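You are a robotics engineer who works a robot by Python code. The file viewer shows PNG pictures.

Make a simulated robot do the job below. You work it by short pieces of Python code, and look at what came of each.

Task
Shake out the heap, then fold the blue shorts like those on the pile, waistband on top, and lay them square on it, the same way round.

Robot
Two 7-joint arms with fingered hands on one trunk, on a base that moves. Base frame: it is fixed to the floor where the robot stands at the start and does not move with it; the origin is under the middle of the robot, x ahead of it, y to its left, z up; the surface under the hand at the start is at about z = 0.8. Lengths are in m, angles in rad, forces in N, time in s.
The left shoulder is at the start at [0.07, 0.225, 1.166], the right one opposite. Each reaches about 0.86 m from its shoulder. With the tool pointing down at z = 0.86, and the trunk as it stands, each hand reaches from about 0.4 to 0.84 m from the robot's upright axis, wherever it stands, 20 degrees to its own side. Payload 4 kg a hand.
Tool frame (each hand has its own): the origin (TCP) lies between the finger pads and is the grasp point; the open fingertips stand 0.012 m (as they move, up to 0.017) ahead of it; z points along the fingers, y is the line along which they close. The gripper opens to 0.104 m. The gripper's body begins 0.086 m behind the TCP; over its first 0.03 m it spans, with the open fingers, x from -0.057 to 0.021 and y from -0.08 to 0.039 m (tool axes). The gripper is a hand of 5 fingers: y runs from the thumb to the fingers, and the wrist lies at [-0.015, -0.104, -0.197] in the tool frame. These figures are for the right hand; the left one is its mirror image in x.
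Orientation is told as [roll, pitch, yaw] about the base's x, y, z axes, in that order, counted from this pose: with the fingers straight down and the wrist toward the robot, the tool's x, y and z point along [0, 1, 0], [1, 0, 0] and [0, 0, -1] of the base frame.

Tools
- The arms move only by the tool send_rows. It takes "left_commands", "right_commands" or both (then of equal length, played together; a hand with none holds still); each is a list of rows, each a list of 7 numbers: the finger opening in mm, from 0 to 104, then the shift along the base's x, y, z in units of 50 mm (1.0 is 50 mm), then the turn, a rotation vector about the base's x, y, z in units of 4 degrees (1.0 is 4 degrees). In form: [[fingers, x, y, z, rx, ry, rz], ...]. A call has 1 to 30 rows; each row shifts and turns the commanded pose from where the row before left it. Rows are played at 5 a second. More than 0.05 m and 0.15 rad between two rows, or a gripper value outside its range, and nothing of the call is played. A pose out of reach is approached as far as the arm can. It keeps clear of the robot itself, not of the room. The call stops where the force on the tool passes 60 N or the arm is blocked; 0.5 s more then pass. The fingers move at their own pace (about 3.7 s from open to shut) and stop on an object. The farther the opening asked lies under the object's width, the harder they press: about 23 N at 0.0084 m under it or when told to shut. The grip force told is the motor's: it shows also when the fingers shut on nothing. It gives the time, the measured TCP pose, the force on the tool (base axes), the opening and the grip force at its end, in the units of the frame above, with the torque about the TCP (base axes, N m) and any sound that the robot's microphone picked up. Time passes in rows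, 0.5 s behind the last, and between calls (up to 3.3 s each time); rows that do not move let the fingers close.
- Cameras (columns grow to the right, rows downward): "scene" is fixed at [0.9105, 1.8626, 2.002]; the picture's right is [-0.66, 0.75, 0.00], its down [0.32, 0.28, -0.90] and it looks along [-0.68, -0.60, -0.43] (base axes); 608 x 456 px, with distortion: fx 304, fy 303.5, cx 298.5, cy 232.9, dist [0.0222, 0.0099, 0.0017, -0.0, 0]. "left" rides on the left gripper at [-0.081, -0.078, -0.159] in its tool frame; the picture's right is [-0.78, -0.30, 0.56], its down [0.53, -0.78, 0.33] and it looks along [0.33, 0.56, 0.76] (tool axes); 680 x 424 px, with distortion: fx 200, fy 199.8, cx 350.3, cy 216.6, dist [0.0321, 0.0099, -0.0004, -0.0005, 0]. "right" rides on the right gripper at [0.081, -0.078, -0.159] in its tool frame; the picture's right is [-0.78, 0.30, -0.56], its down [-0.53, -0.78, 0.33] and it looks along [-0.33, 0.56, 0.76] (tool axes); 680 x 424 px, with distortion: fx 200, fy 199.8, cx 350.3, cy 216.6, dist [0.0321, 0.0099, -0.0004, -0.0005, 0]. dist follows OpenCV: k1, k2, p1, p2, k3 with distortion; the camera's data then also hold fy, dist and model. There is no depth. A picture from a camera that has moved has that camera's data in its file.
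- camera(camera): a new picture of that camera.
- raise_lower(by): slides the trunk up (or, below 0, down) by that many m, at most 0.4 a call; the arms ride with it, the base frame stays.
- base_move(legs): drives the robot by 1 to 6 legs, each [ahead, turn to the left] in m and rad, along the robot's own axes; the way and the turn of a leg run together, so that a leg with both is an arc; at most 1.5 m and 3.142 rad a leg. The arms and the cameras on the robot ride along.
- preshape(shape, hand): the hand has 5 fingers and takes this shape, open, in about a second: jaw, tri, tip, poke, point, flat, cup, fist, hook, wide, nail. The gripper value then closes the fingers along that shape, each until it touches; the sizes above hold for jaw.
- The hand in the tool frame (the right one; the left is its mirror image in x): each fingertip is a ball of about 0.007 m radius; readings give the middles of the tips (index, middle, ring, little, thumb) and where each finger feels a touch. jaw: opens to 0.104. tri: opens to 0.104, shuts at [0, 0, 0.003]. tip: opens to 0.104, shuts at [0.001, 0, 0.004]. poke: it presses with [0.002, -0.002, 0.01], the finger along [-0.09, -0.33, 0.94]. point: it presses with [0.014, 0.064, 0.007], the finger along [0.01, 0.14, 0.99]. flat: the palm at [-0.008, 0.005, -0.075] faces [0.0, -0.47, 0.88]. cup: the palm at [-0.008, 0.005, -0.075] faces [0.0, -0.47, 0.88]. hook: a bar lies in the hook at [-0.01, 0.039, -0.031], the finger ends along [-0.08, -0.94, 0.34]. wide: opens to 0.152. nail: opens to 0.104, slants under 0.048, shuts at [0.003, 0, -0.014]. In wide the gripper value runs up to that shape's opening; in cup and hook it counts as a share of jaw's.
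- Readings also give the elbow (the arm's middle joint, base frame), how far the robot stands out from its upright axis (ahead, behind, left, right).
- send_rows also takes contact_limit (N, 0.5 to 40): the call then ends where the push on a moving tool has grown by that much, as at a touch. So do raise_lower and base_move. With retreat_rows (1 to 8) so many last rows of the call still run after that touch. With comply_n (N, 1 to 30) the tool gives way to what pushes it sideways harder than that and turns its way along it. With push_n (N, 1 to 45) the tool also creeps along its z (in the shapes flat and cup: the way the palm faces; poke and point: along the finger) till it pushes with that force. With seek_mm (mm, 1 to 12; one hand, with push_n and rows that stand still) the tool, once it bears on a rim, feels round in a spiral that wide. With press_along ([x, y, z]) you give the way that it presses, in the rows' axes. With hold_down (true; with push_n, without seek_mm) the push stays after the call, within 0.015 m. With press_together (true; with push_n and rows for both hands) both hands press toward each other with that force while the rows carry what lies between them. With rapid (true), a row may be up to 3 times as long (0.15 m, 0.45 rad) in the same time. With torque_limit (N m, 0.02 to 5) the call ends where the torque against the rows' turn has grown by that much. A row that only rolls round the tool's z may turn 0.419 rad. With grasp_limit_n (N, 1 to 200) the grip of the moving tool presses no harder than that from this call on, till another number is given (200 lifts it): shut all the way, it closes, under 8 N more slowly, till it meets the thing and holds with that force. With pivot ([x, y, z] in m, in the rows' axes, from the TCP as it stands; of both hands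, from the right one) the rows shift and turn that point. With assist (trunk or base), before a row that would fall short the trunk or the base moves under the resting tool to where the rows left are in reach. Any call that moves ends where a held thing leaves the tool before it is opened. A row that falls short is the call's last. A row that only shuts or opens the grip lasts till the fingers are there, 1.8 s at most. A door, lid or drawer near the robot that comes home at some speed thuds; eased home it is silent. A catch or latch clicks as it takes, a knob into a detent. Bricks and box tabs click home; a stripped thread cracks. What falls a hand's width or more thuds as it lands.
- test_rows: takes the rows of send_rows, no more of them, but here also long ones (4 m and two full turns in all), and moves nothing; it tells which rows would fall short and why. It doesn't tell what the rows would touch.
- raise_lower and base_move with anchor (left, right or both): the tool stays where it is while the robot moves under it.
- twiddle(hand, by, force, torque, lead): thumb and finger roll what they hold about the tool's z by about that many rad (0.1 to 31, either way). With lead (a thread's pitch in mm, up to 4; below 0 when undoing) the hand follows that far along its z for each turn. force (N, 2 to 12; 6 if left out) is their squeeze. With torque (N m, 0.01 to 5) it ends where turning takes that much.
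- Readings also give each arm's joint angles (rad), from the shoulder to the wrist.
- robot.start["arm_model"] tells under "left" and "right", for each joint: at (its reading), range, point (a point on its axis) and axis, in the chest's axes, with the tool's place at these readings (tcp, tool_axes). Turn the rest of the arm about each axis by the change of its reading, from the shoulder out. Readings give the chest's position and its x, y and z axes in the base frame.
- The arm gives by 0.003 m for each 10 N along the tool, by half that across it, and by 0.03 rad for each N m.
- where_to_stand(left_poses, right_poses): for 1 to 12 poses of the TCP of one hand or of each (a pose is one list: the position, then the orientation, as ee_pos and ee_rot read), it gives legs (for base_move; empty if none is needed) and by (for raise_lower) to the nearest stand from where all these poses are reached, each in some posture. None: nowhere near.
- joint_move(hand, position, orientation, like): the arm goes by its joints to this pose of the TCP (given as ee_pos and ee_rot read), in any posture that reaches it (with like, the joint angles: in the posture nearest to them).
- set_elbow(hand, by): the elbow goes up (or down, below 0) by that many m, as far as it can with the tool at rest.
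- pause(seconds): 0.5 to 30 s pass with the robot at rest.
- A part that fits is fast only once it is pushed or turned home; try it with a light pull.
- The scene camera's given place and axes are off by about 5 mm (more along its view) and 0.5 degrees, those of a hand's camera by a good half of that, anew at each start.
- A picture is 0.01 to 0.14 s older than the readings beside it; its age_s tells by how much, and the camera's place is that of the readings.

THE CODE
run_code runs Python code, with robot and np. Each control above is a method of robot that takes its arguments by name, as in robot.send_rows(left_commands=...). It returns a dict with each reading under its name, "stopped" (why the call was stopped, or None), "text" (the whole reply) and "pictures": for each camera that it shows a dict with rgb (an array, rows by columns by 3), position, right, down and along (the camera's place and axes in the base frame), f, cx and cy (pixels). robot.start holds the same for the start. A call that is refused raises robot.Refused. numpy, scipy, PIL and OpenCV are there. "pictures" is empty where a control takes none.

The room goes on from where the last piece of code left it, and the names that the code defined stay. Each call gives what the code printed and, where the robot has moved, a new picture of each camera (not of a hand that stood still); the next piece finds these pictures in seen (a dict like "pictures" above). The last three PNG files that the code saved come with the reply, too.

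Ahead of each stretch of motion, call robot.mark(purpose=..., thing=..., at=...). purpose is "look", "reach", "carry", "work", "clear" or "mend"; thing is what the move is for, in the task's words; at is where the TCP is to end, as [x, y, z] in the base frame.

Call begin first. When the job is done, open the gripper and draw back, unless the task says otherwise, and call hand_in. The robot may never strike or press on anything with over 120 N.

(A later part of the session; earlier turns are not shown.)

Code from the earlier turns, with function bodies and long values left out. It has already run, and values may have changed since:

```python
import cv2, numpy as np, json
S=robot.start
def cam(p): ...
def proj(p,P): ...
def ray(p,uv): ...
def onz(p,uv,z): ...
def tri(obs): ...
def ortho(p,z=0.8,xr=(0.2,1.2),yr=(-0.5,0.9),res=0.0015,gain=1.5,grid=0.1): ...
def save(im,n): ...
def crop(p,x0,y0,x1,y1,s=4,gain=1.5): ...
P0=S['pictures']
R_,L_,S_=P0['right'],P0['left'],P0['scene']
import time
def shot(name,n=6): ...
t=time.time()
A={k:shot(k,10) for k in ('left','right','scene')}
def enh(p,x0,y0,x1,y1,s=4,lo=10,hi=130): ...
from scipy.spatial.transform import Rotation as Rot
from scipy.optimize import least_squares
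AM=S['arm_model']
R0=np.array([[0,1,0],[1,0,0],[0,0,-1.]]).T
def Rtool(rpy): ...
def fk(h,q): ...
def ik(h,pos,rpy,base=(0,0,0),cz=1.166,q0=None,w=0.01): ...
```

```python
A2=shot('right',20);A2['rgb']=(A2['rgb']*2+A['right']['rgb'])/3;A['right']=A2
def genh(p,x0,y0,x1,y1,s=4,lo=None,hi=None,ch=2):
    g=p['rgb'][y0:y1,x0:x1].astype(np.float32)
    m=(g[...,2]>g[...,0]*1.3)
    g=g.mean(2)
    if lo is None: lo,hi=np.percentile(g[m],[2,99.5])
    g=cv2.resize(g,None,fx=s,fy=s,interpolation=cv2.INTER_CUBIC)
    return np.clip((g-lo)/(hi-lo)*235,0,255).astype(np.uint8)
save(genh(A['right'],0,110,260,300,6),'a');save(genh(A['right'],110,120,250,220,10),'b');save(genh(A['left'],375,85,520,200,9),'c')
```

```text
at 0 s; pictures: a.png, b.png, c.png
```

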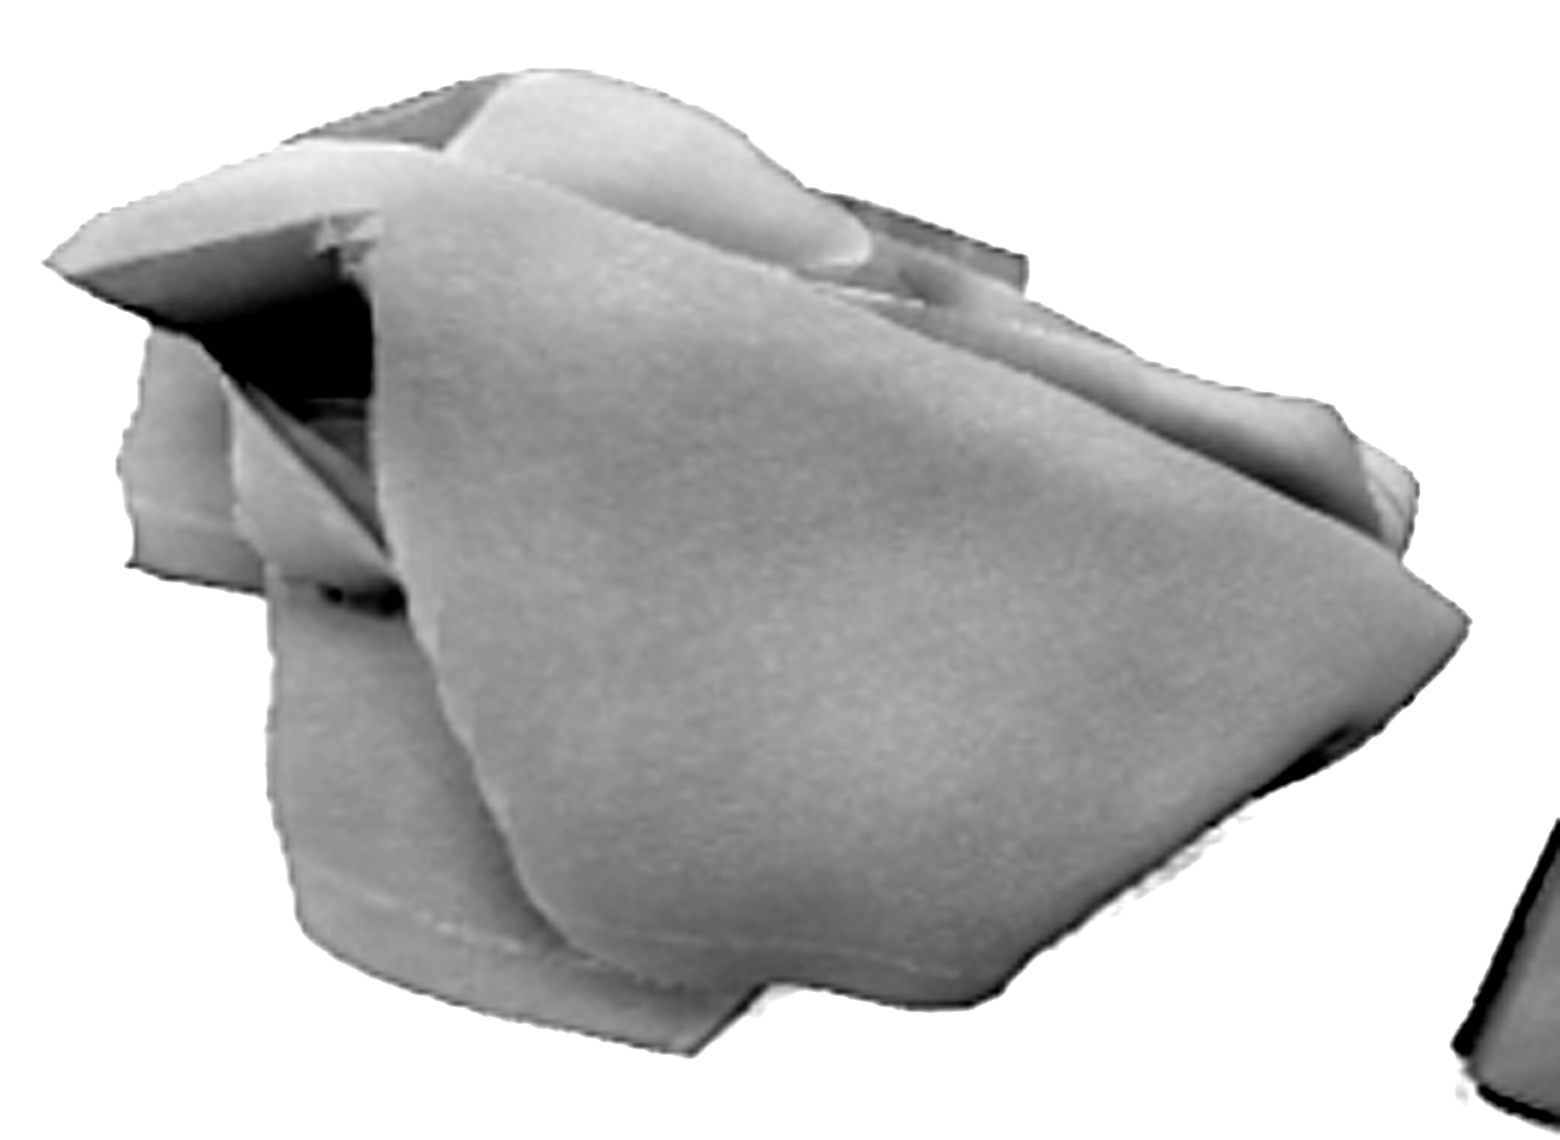

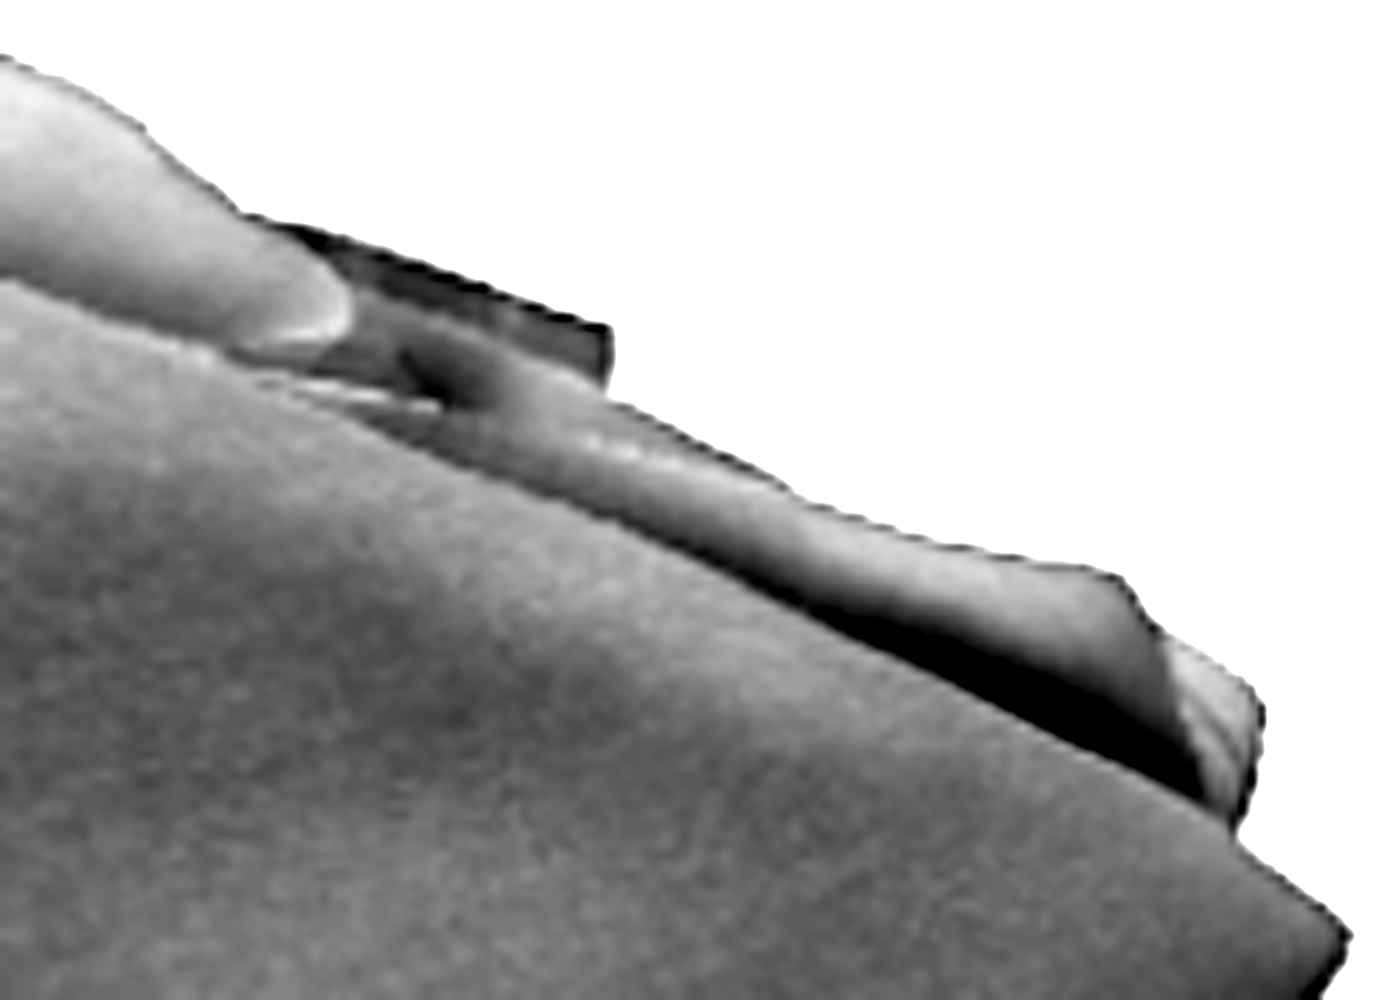

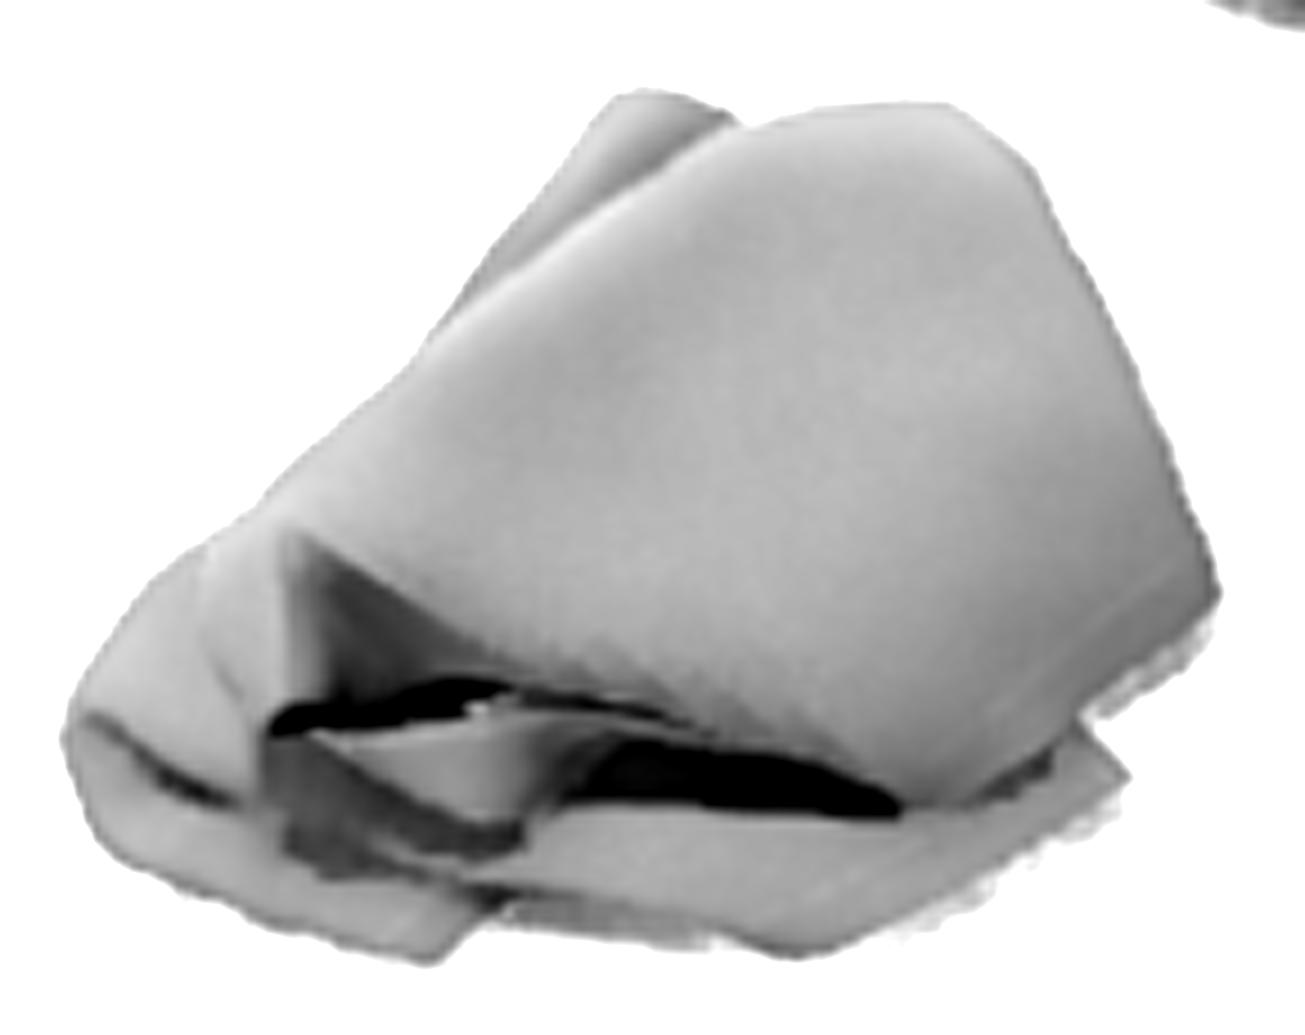

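```python
print('bench top',onz(S_,[(343,262),(375,240),(600,362)],0.8))
print('bench foot',onz(S_,[(347,348)],0.0),'table leg',onz(S_,[(211,440)],0.15))
print('table corners',onz(S_,[(217,358),(100,258)],0.81))
print(robot.where_to_stand(left_poses=[[0.55,0.65,0.82,0,0,0],[0.85,0.65,0.82,0,0,0]],right_poses=[[0.55,0.2,0.82,0,0,0],[0.85,0.2,0.82,0,0,0]])['text'])
import inspect
print([m for m in dir(robot) if not m.startswith('_')])
```

```text
bench top [[-0.827   0.7821  0.8   ]
 [-1.3293  0.7801  0.8   ]
 [-0.8694  2.2144  0.8   ]]
bench foot [[-0.8129  0.8903  0.    ]] table leg [[0.4179 0.7498 0.15  ]]
table corners [[ 0.3576  0.8423  0.81  ]
 [ 0.379  -0.6583  0.81  ]]
legs: [[0.0, 0.785], [0.3182, 0.0], [0.0, -0.785]]
by: -0.1
['Refused', 'start']
at 0 s; pictures: scene
```

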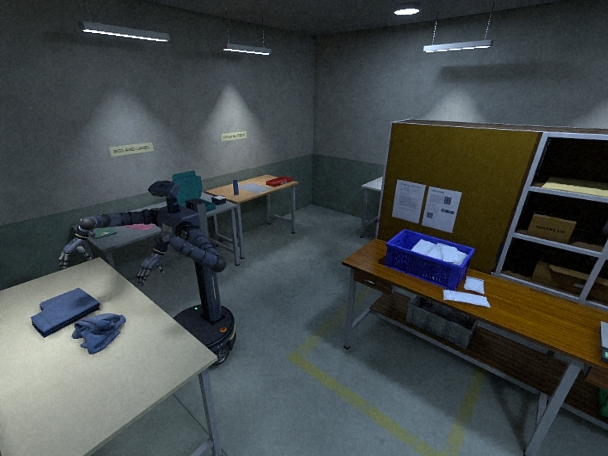

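```python
def show(r,keys=('time_s','stopped','left_ee_pos','left_ee_rot','left_wrist_force','left_opening','left_grasp_force','left_joint angles','left_elbow','right_ee_pos','right_ee_rot','right_wrist_force','right_opening','right_grasp_force','right_joint angles','right_elbow','robot x, y, heading','chest position')):
    for k in keys: print(k,r.get(k))
robot.mark(purpose="reach",thing="the heap of blue shorts",at=[0.516,0.753,1.097])
r=robot.base_move(legs=[[0,1.29],[0.365,0],[0,-1.29]])
print(r['text'])
```

```text
time_s: 8.9
left_ee_pos: [0.5359, 0.7442, 1.0972]
left_ee_rot: [-0.002, 0.0, -0.021]
left_wrist_force: [0.7, -2.6, -1.3]
left_torque: [0.26, -0.16, 0.18]
left_opening: 0.1036
left_grasp_force: 0.1
left_shape: jaw
left_fingertips: [[-0.0059, 0.0574, 0.0025], [0.0115, 0.059, 0.0039], [0.0279, 0.06, 0.0003], [0.0431, 0.057, -0.0191], [0.0005, -0.0589, 0.0022]]
left_joint angles: [0.281, 1.304, 0.377, 2.171, 1.363, -1.71, 0.489]
left_elbow: [0.234, 0.892, 1.095]
right_ee_pos: [0.7365, 0.3259, 1.1158]
right_ee_rot: [0.0, 0.0, -0.021]
right_wrist_force: [1.3, -1.5, 0.5]
right_torque: [0.14, 0.27, 0.27]
right_opening: 0.1036
right_grasp_force: 0.1
right_shape: jaw
right_fingertips: [[0.0066, 0.0583, 0.0028], [-0.0106, 0.0584, 0.0042], [-0.0275, 0.0584, -0.0003], [-0.0436, 0.0567, -0.0194], [-0.0002, -0.0586, 0.0021]]
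right_joint angles: [1.693, 0.253, -1.285, 1.405, -2.091, 1.613, -2.075]
right_elbow: [0.496, 0.052, 1.211]
trunk travel left (down, up): [-0.661, 0.279]
robot x, y, heading: [0.1037, 0.3501, -0.019]
stands out: [0.7, 0.27, 0.62, 0.36]
chest position: [0.1116, 0.3502, 1.1662]
chest axes: [[0.9997, -0.0224, 0.0], [0.0224, 0.9997, -0.0007], [0.0, 0.0007, 1.0]]
at 9 s; pictures: scene, right, left
```

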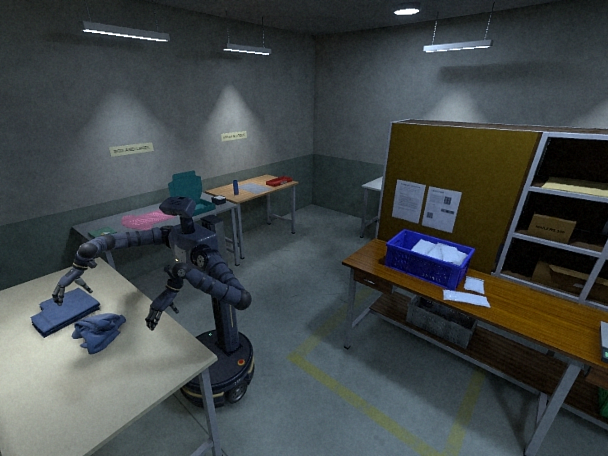

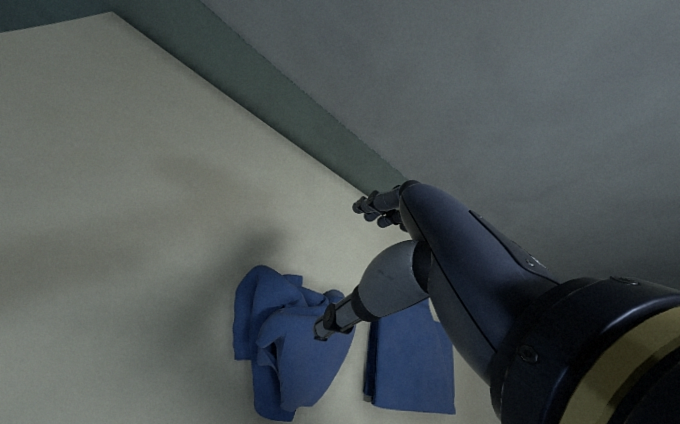

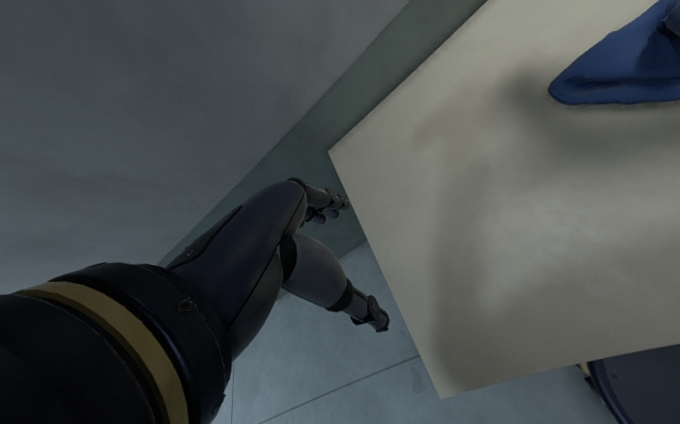

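```python
last=r
B={k:shot(k,14) for k in ('left','right')}
save(genh(B['right'],220,250,470,424,6),'a');save(genh(B['left'],535,0,680,120,8),'b')
o=ortho(B['right'],0.82,(0.45,0.95),(-0.35,0.45),0.0006,1.8,0.05);save(o,'c')
print('corner',tri([(B['right'],(234,359.5)),(A['right'],(21.7,204.3)),(A['left'],(423,192))]))
```

```text
code1:42: RuntimeWarning: invalid value encountered in power
  im=np.clip(255*(im/255.)**(1/gain),0,255).astype(np.uint8)
code1:42: RuntimeWarning: invalid value encountered in cast
  im=np.clip(255*(im/255.)**(1/gain),0,255).astype(np.uint8)
corner (array([0.5993, 0.3171, 0.8129]), [np.float64(0.005193124314204824), np.float64(0.005051152698407295), np.float64(0.0005301656726366358)])
at 9 s; pictures: a.png, b.png, c.png
```

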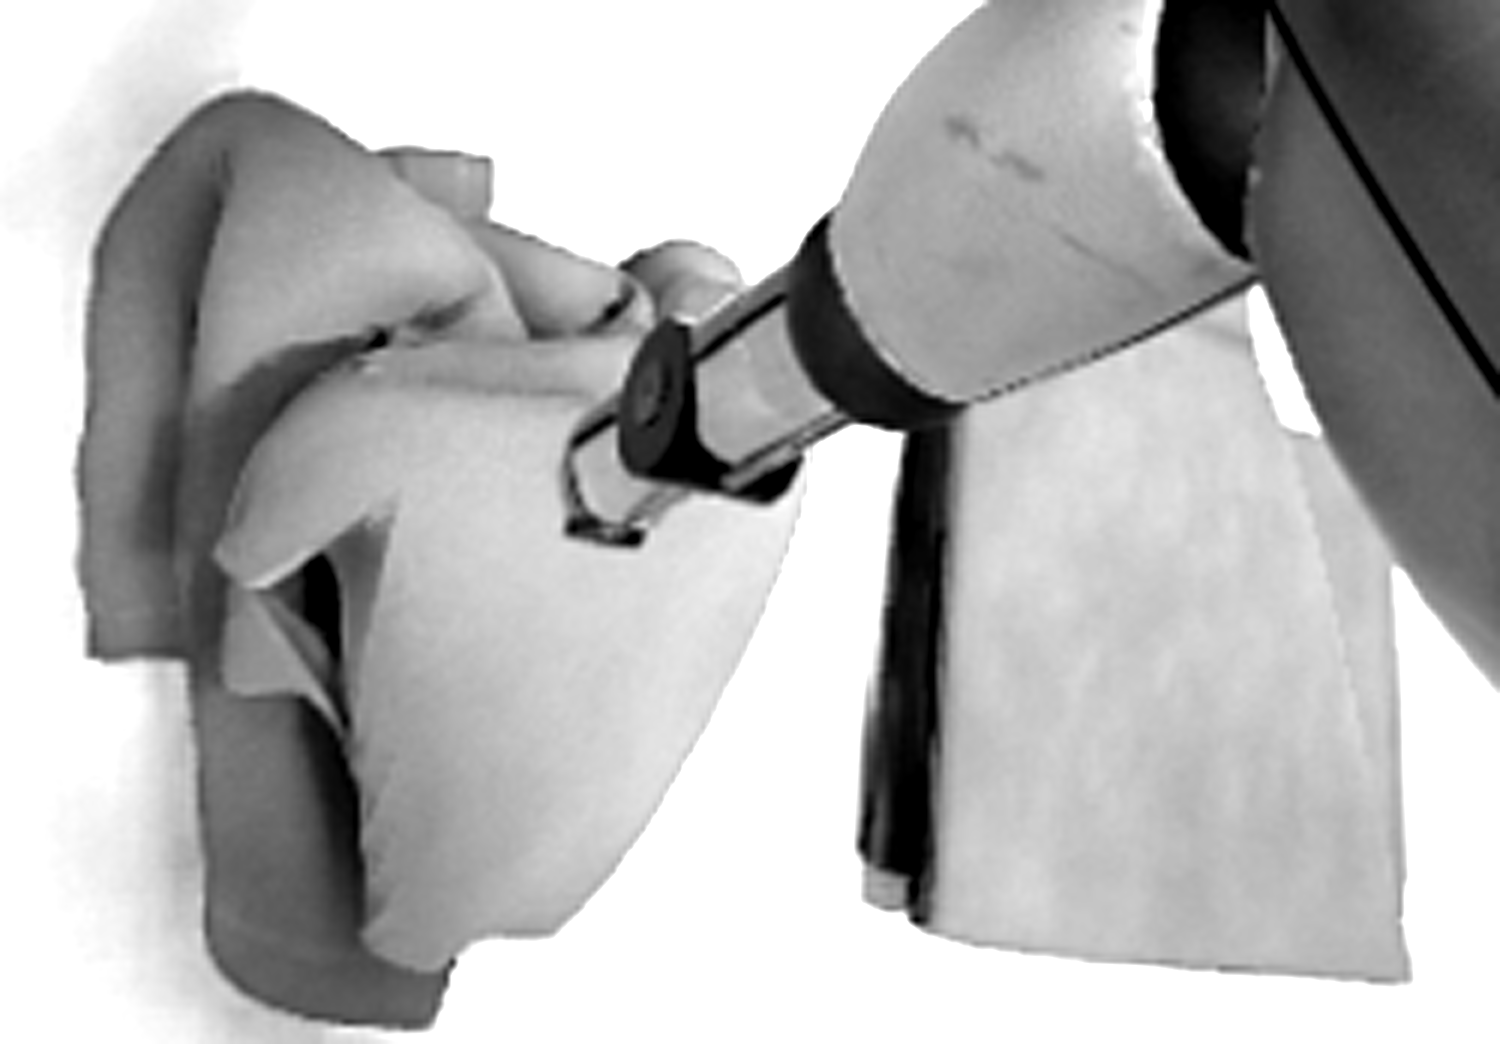

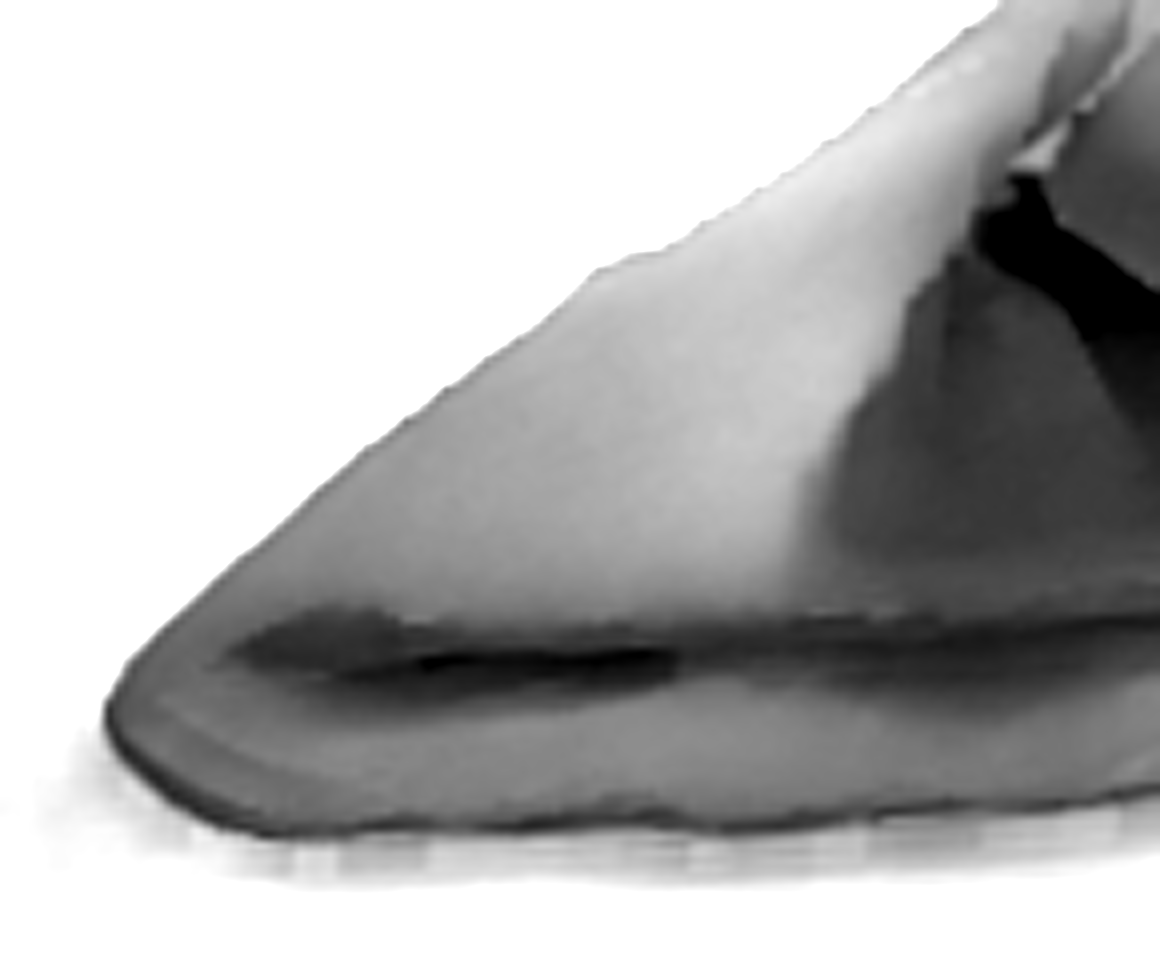

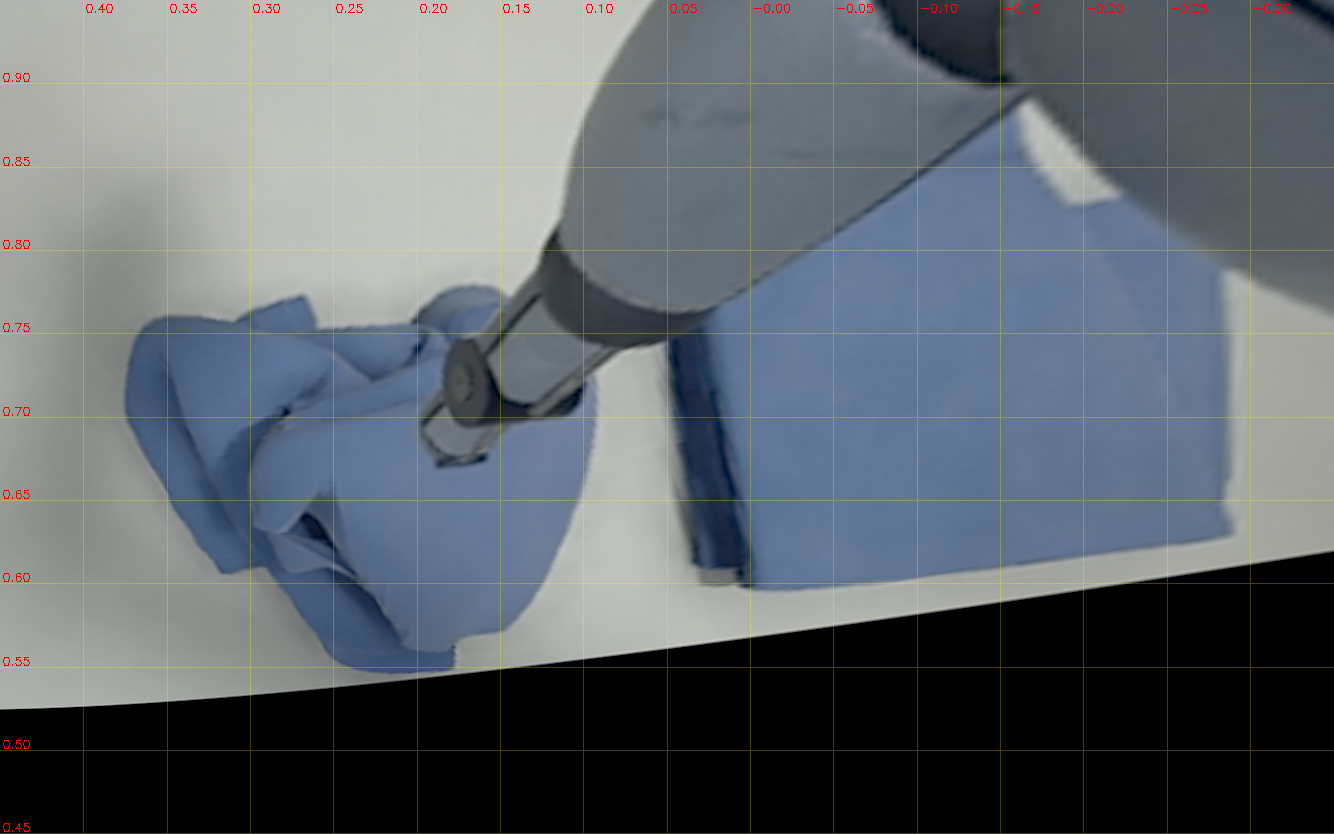

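```python
from scipy.interpolate import PchipInterpolator
from scipy.spatial.transform import Slerp, RotationSpline
def ortho(p,z=0.81,xr=(0.3,1.15),yr=(-0.35,0.9),res=0.001,gain=1.8,grid=0.05):
    xs=np.arange(xr[1],xr[0],-res);ys=np.arange(yr[1],yr[0],-res)
    X,Y=np.meshgrid(xs,ys,indexing='ij')
    uv=proj(p,np.c_[X.ravel(),Y.ravel(),np.full(X.size,z)]).reshape(X.shape+(2,)).astype(np.float32)
    im=np.clip(cv2.remap(np.ascontiguousarray(p['rgb']).astype(np.float32),uv[...,0],uv[...,1],cv2.INTER_CUBIC),0,255)
    im=(255*(im/255.)**(1/gain)).astype(np.uint8)
    if grid:
        ov=im.copy()
        for x in np.arange(np.ceil(xr[0]/grid)*grid,xr[1],grid):
            r=int(round((xr[1]-x)/res));cv2.line(ov,(0,r),(im.shape[1],r),(255,255,0),1)
            for I in (im,ov): cv2.putText(I,'%.2f'%x,(2,r-2),0,0.4,(255,0,0),1)
        for y in np.arange(np.ceil(yr[0]/grid)*grid,yr[1],grid):
            c=int(round((yr[1]-y)/res));cv2.line(ov,(c,0),(c,im.shape[0]),(255,255,0),1)
            for I in (im,ov): cv2.putText(I,'%.2f'%y,(c+2,12),0,0.4,(255,0,0),1)
        im=cv2.addWeighted(im,0.8,ov,0.2,0)
    return im
GRIP={'left':104,'right':104}
D=np.deg2rad
def E(r,p,y): return Rot.from_euler('xyz',D([r,p,y]))
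def cur(h): return np.array(last[h+'_ee_pos']),Rot.from_euler('xyz',last[h+'_ee_rot'])
def mkrows(h,wps,n,start=None):
    """wps: (row index, pos, Rot or None, opening or None)"""
    p0,r0=cur(h) if start is None else start
    T=[0];P=[p0];Rr=[r0];G=[GRIP[h]]
    for t,p,r,g in wps:
        T.append(t);P.append(P[-1] if p is None else np.array(p,float));Rr.append(Rr[-1] if r is None else r);G.append(G[-1] if g is None else g)
    if T[-1]<n: T.append(n);P.append(P[-1]);Rr.append(Rr[-1]);G.append(G[-1])
    T=np.array(T,float);ts=np.arange(n+1)
    Tp=np.r_[-1,T,T[-1]+1]
    pad=lambda a:np.concatenate([a[:1],a,a[-1:]])
    pos=0.6*PchipInterpolator(Tp,pad(np.array(P)))(ts)+0.4*np.c_[[np.interp(ts,T,np.array(P)[:,k]) for k in range(3)]].T
    rs=Slerp(T,Rot.concatenate(Rr))(ts);g=np.interp(ts,T,G)
    return [[float(g[i+1])]+[float(v) for v in (pos[i+1]-pos[i])/0.05]+[float(v) for v in (rs[i+1]*rs[i].inv()).as_rotvec()/D(4)] for i in range(n)]
def build(L=None,R=None):
    n=int(max(w[-1][0] for w in (L,R) if w));kw={}
    if L: kw['left_commands']=mkrows('left',L,n)
    if R: kw['right_commands']=mkrows('right',R,n)
    return kw
def mx(kw): return {k:(round(max(np.linalg.norm(r[1:4]) for r in v)*0.05,3),round(max(np.linalg.norm(r[4:]) for r in v)*D(4),3)) for k,v in kw.items()}
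def test(L=None,R=None):
    kw=build(L,R);print(mx(kw));print(robot.test_rows(**kw)['text'])
def brief(r):
    print('t',r['time_s'],'stopped',r['stopped'])
    for h in ('left','right'):
        print(h,r[h+'_ee_pos'],np.round(np.rad2deg(r[h+'_ee_rot']),1),'F',r[h+'_wrist_force'],'open',r[h+'_opening'],'grip',r[h+'_grasp_force'],'q',r[h+'_joint angles'],'elb',r[h+'_elbow'])
    for l in r['text'].split('\n'):
        if not l.startswith(('left_','right_','time_s','chest','trunk','stands','robot x')) or 'touch' in l: print('  ',l)
def send(kw,**o):
    global last
    last=robot.send_rows(**kw,**o)
    for h in GRIP:
        if h+'_commands' in kw: GRIP[h]=kw[h+'_commands'][-1][0]
    brief(last);return last
def go(L=None,R=None,**o): return send(build(L,R),**o)
test(R=[(8,(0.58,0.23,0.90),E(0,0,0),50),(11,(0.565,0.23,0.82),None,None),(18,(0.6,0.33,1.1),E(0,-15,10),None),(30,(0.68,0.42,1.5),E(0,-45,25),None)])
```

```text
{'right_commands': (np.float64(0.051), np.float64(0.049))}
every row is in reach
right fingertips at the last pose, as now bent (base frame): [[0.716, 0.443, 1.539], [0.725, 0.428, 1.539], [0.729, 0.412, 1.542], [0.722, 0.392, 1.554], [0.643, 0.402, 1.457]]
at 9 s; pictures: scene
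```

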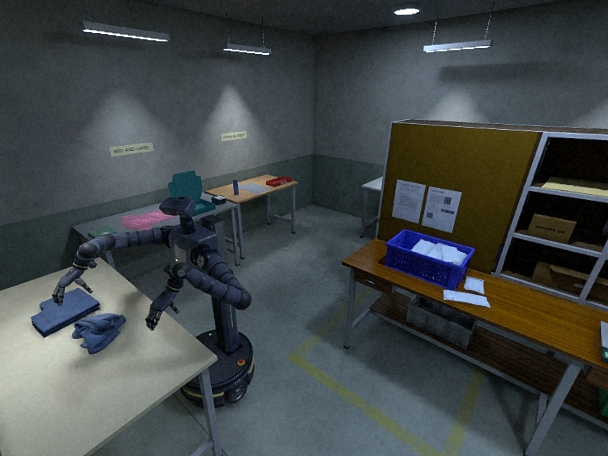

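```python
robot.mark(purpose="reach",thing="the heap of blue shorts (a leg hem)",at=[0.555,0.228,0.82])
go(R=[(6,(0.575,0.24,0.96),E(0,0,0),60),(9,(0.553,0.228,0.875),None,52)])
C=shot('right',8)
save(enh(C,100,100,500,424,3.5,5,120),'a')
```

```text
t 11.1 stopped None
left [0.5358, 0.7439, 1.0974] [ 0.   0.  -1.2] F [0.7, -2.2, -0.9] open 0.1036 grip 0.1 q [0.281, 1.304, 0.375, 2.171, 1.363, -1.71, 0.489] elb [0.233, 0.892, 1.095]
right [0.5532, 0.2277, 0.8744] [ 0.2  0.2 -0.2] F [0.4, -1.6, 1.2] open 0.0495 grip 0.0 q [1.229, 0.763, -1.564, 2.288, -2.55, 1.522, -1.614] elb [0.41, -0.096, 1.082]
   right joints allow a turn about the tool's z of: [5.061, -1.047]
at 11 s; pictures: scene, right, a.png
```

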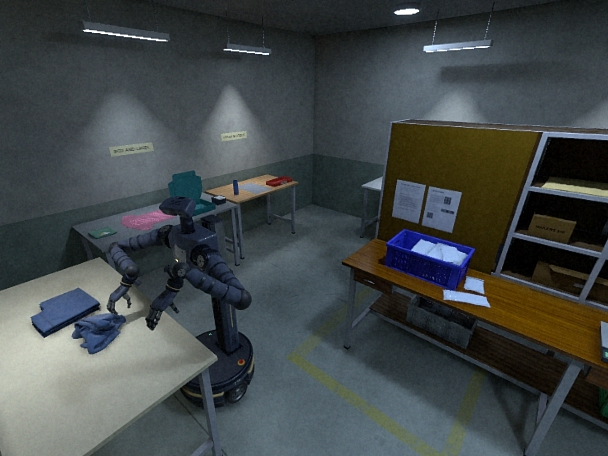

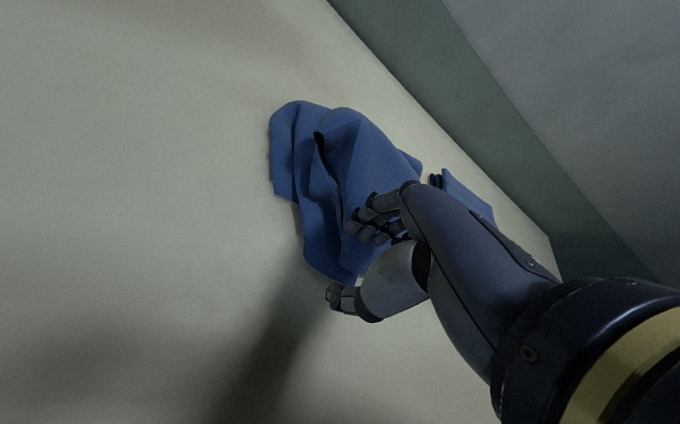

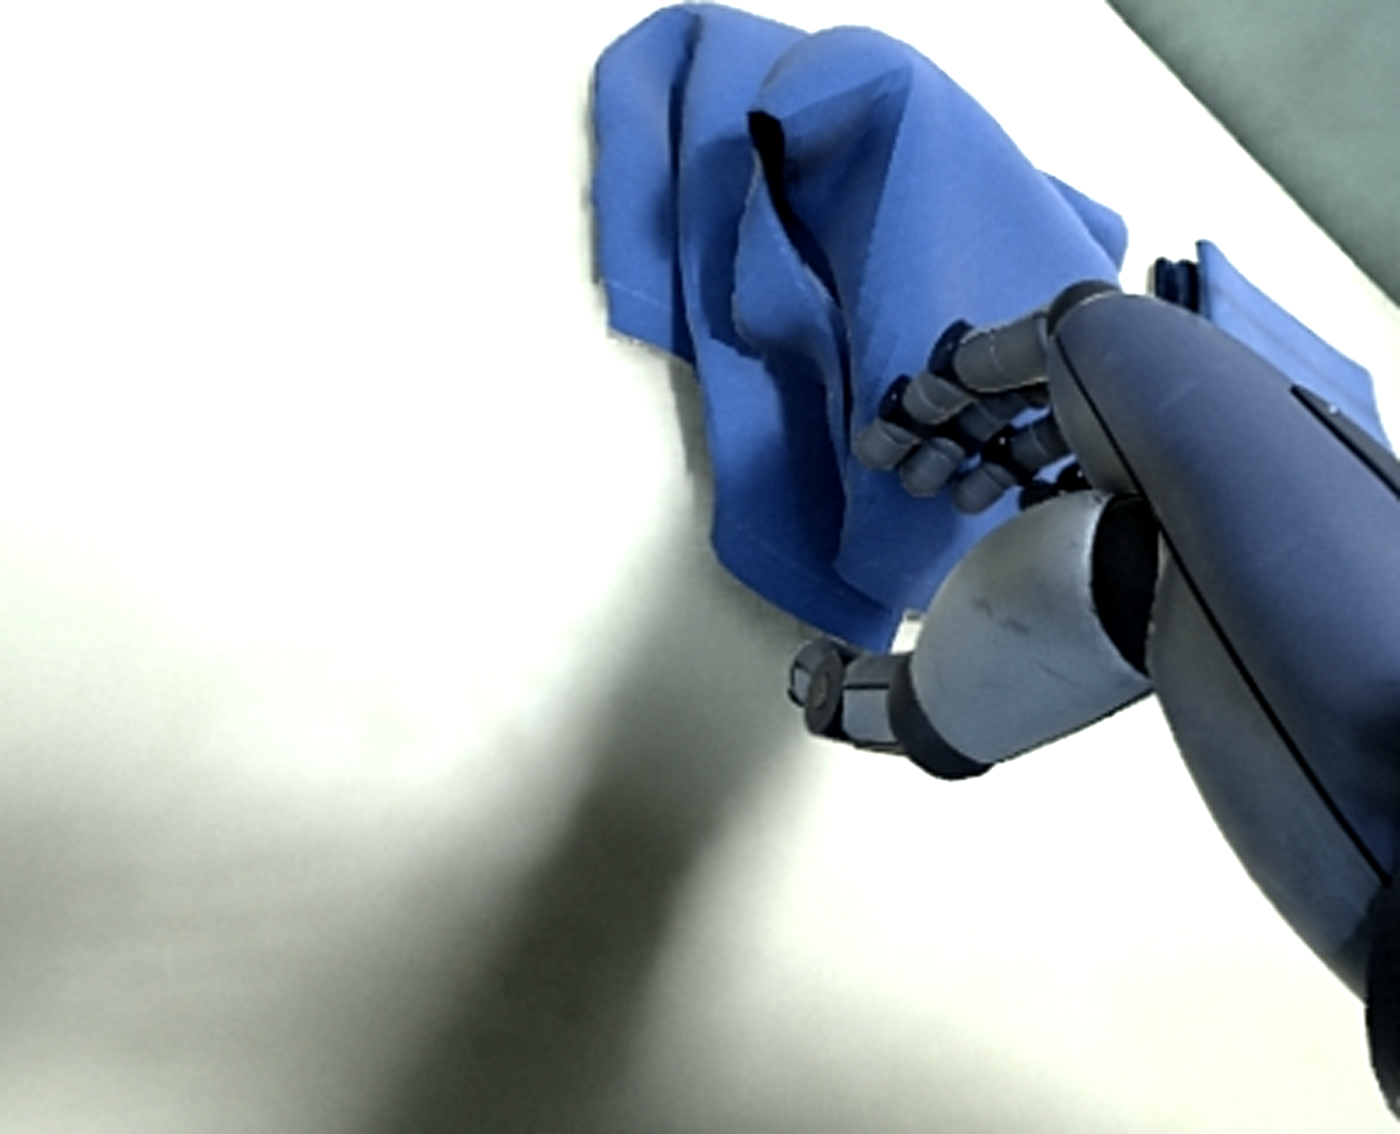

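```python
go(R=[(3,(0.56,0.23,0.84),E(0,0,0),None),(8,(0.56,0.23,0.80),None,None)],contact_limit=6)
print(last['text'])
```

```text
t 14.4 stopped stopped in row 7 (right hand): the force on the tool changed by as much as was asked; the commanded pose now lies on the row's line, as far along as the tool got
left [0.5352, 0.7438, 1.0974] [ 0.   0.  -1.2] F [0.3, -2.8, -0.4] open 0.1036 grip 0.1 q [0.281, 1.304, 0.375, 2.171, 1.365, -1.71, 0.489] elb [0.233, 0.892, 1.095]
right [0.5601, 0.2303, 0.8159] [-0.2 -0.4  0.2] F [1.8, -0.9, 1.5] open 0.0515 grip 0.0 q [1.129, 0.735, -1.644, 2.183, -2.712, 1.424, -1.593] elb [0.405, -0.088, 1.054]
   right joints allow a turn about the tool's z of: [5.061, -1.047]
   stopped in row 7 (right hand): the force on the tool changed by as much as was asked; the commanded pose now lies on the row's line, as far along as the tool got
time_s: 14.4
left_ee_pos: [0.5352, 0.7438, 1.0974]
left_ee_rot: [0.0, 0.0, -0.021]
left_wrist_force: [0.3, -2.8, -0.4]
left_torque: [0.33, -0.07, 0.25]
left_opening: 0.1036
left_grasp_force: 0.1
left_shape: jaw
left_fingertips: [[-0.0059, 0.0574, 0.0025], [0.0115, 0.059, 0.0039], [0.0279, 0.06, 0.0003], [0.0431, 0.057, -0.0191], [0.0005, -0.0589, 0.0022]]
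left_joint angles: [0.281, 1.304, 0.375, 2.171, 1.365, -1.71, 0.489]
left_elbow: [0.233, 0.892, 1.095]
right_ee_pos: [0.5601, 0.2303, 0.8159]
right_ee_rot: [-0.003, -0.007, 0.004]
right_wrist_force: [1.8, -0.9, 1.5]
right_torque: [0.24, 0.19, 0.17]
right_opening: 0.0515
right_grasp_force: 0.0
right_shape: jaw
right_fingertips: [[0.0061, 0.0321, 0.004], [-0.0109, 0.0329, 0.0034], [-0.0274, 0.0338, 0.0], [-0.042, 0.0358, -0.0116], [-0.0001, -0.0341, 0.0028]]
right_joint angles: [1.129, 0.735, -1.644, 2.183, -2.712, 1.424, -1.593]
right_elbow: [0.405, -0.088, 1.054]
right joints allow a turn about the tool's z of: [5.061, -1.047]
trunk travel left (down, up): [-0.661, 0.279]
robot x, y, heading: [0.1037, 0.3501, -0.017]
stands out: [0.52, 0.27, 0.62, 0.5]
chest position: [0.1112, 0.3497, 1.1662]
chest axes: [[0.9998, -0.0216, 0.0003], [0.0216, 0.9998, -0.0002], [-0.0003, 0.0002, 1.0]]
stopped in row 7 (right hand): the force on the tool changed by as much as was asked; the commanded pose now lies on the row's line, as far along as the tool got
at 15 s; pictures: scene, right
```

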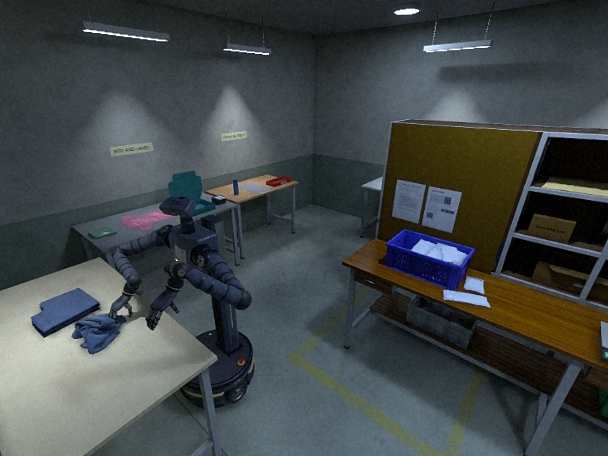

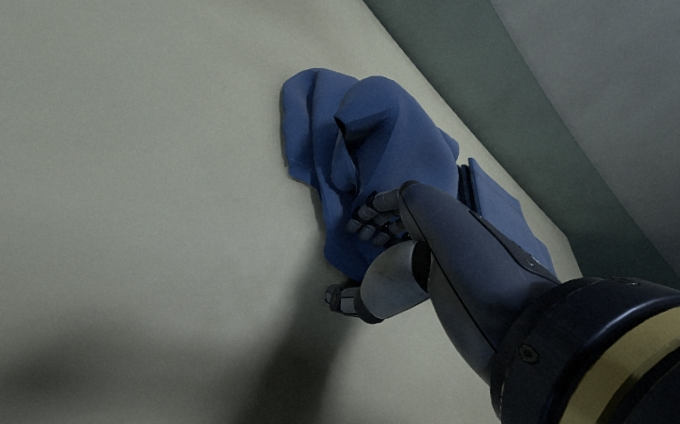

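```python
def pinch(hands,push=6,n=9,lead=2):
    kw={}
    for h in hands:
        g0=GRIP[h]
        kw[h+'_commands']=[[float(g0),0,0,0,0,0,0]]*lead+[[float(max(0,g0*(1-(i+1)/n))),0,0,0,0,0,0] for i in range(n)]+[[0,0,0,0,0,0,0]]*2
    return send(kw,push_n=push)
pinch(['right'])
print(last['right_fingertips'])
C=shot('right',5);save(enh(C,250,130,480,350,5,5,120),'a')
```

```text
t 18.2 stopped stopped in row 9 (right hand): the held thing left the tool; the commanded pose is now the measured one
left [0.5353, 0.7439, 1.0975] [ 0.   0.  -1.2] F [0.3, -2.1, 0.1] open 0.1036 grip 0.1 q [0.283, 1.304, 0.375, 2.171, 1.363, -1.71, 0.489] elb [0.233, 0.892, 1.095]
right [0.5607, 0.2294, 0.8137] [-0.2 -0.5  0.1] F [0.4, -1.2, 1.7] open 0.0119 grip 22.5 q [1.124, 0.735, -1.648, 2.18, -2.719, 1.421, -1.592] elb [0.404, -0.088, 1.053]
   right joints allow a turn about the tool's z of: [5.061, -1.047]
   stopped in row 9 (right hand): the held thing left the tool; the commanded pose is now the measured one
[[0.0056, 0.0101, 0.0024], [-0.0107, 0.0127, 0.0023], [-0.027, 0.0116, -0.0007], [-0.0431, 0.0127, -0.0118], [0.001, -0.0011, -0.0001]]
at 19 s; pictures: scene, right, a.png
```

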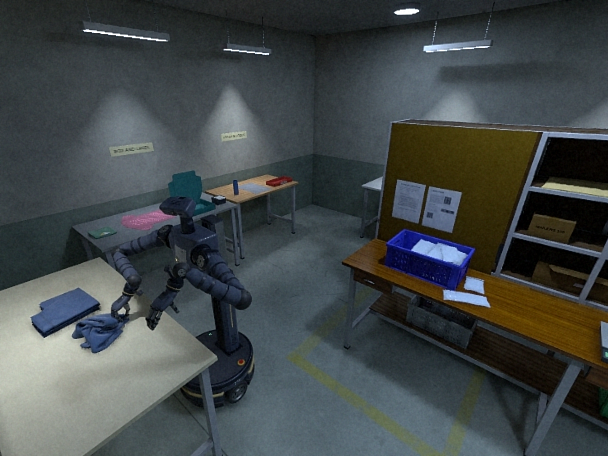

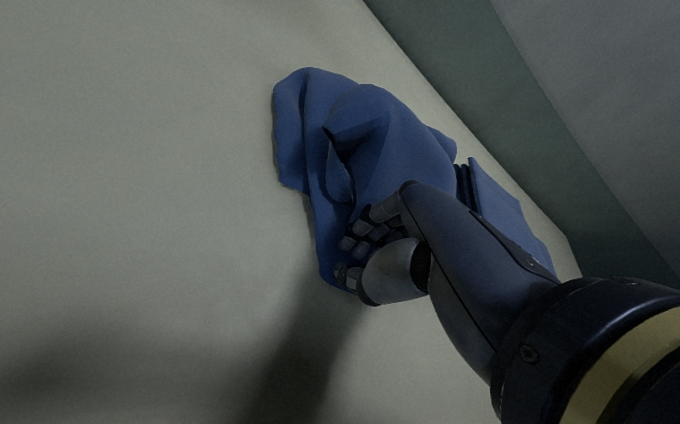

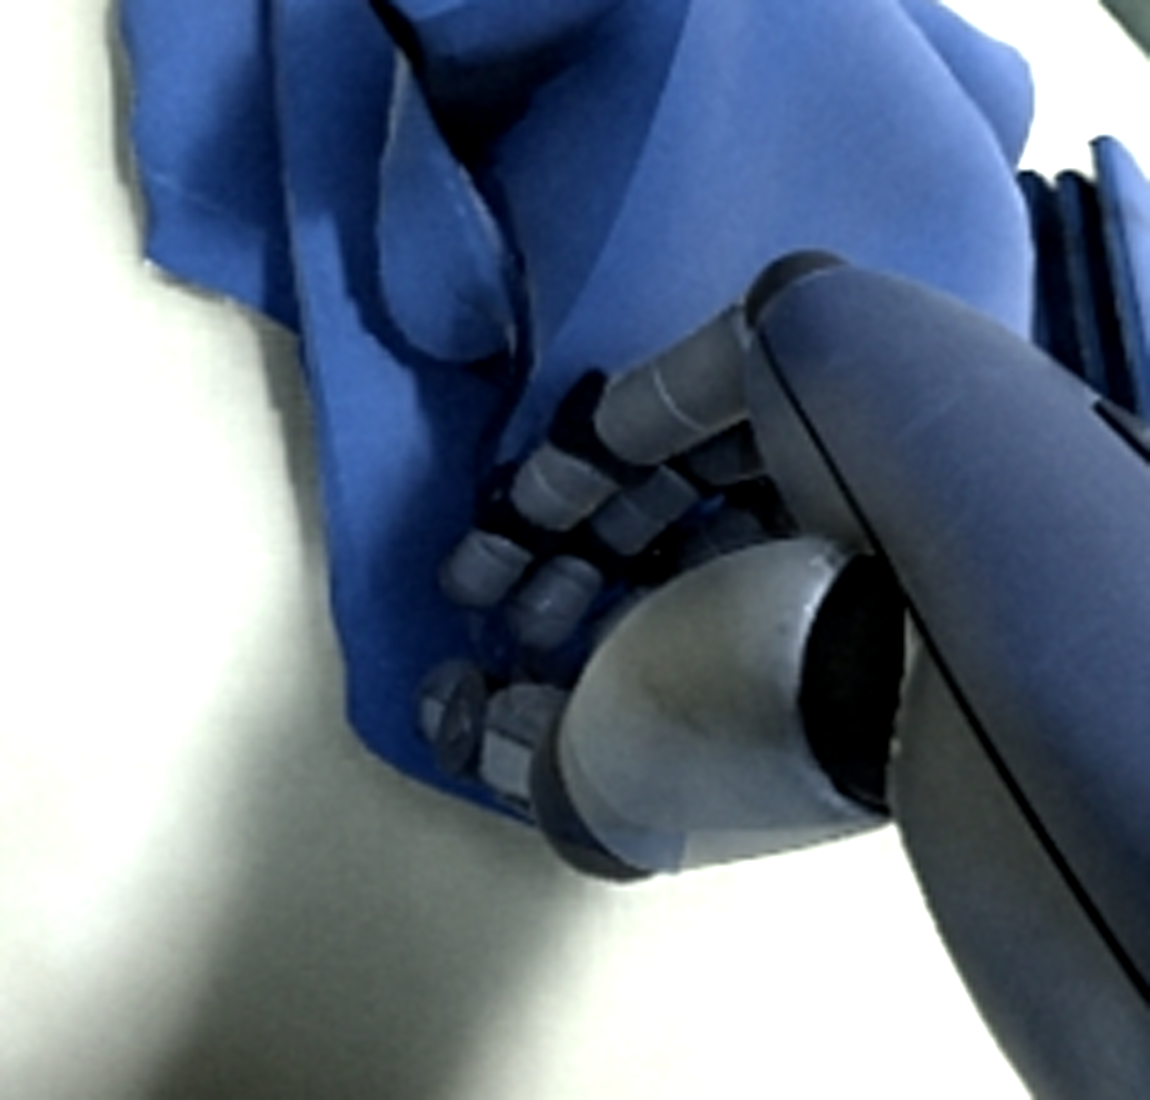

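```python
r=robot.camera(camera='right');print(r['text']);print({k:v for k,v in r.items() if k not in('pictures','text')})
print(last['text'])
```

```text
taken
{'stopped': None, 'taken': ''}
time_s: 18.2
left_ee_pos: [0.5353, 0.7439, 1.0975]
left_ee_rot: [0.0, 0.0, -0.021]
left_wrist_force: [0.3, -2.1, 0.1]
left_mean force: [0.44, -2.55, -0.39]
left_torque: [0.24, -0.08, 0.24]
left_opening: 0.1036
left_grasp_force: 0.1
left_shape: jaw
left_fingertips: [[-0.0059, 0.0574, 0.0025], [0.0115, 0.059, 0.0039], [0.0279, 0.06, 0.0003], [0.0431, 0.057, -0.0191], [0.0005, -0.0589, 0.0022]]
left_joint angles: [0.283, 1.304, 0.375, 2.171, 1.363, -1.71, 0.489]
left_elbow: [0.233, 0.892, 1.095]
right_ee_pos: [0.5607, 0.2294, 0.8137]
right_ee_rot: [-0.003, -0.009, 0.002]
right_wrist_force: [0.4, -1.2, 1.7]
right_mean force: [1.92, -1.52, 5.1]
right_torque: [0.34, -0.14, 0.12]
right_opening: 0.0119
right_grasp_force: 22.5
right_shape: jaw
right_fingertips: [[0.0056, 0.0101, 0.0024], [-0.0107, 0.0127, 0.0023], [-0.027, 0.0116, -0.0007], [-0.0431, 0.0127, -0.0118], [0.001, -0.0011, -0.0001]]
right_joint angles: [1.124, 0.735, -1.648, 2.18, -2.719, 1.421, -1.592]
right_elbow: [0.404, -0.088, 1.053]
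right joints allow a turn about the tool's z of: [5.061, -1.047]
trunk travel left (down, up): [-0.661, 0.279]
robot x, y, heading: [0.1037, 0.3501, -0.017]
stands out: [0.51, 0.27, 0.62, 0.5]
chest position: [0.1114, 0.3496, 1.1662]
chest axes: [[0.9998, -0.0216, 0.0002], [0.0216, 0.9998, -0.0001], [-0.0002, 0.0001, 1.0]]
stopped in row 9 (right hand): the held thing left the tool; the commanded pose is now the measured one
at 19 s; pictures: none, as the robot has not moved
```

```python
robot.mark(purpose="work",thing="the heap of blue shorts (lift to shake out)",at=[0.58,0.27,0.92])
go(R=[(3,None,None,0),(5,(0.561,0.231,0.835),None,0),(9,(0.58,0.27,0.92),None,0)])
print(last['right_fingertips'])
```

```text
t 22.1 stopped None
left [0.5357, 0.744, 1.0974] [ 0.   0.  -1.2] F [0.2, -2.4, 0.3] open 0.1036 grip 0.0 q [0.283, 1.304, 0.375, 2.171, 1.363, -1.71, 0.489] elb [0.233, 0.892, 1.095]
right [0.5801, 0.2696, 0.9198] [-0.2 -0.4  0.1] F [1.1, -1.3, -2.5] open 0.0 grip 3.4 q [1.323, 0.604, -1.487, 2.19, -2.424, 1.614, -1.635] elb [0.448, -0.054, 1.099]
   right joints allow a turn about the tool's z of: [5.061, -1.047]
[[0.0081, 0.0023, 0.0039], [-0.0125, 0.002, 0.004], [-0.028, 0.0043, 0.0013], [-0.043, 0.0061, -0.0112], [-0.0021, -0.003, 0.0021]]
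at 22 s; pictures: scene, right
```

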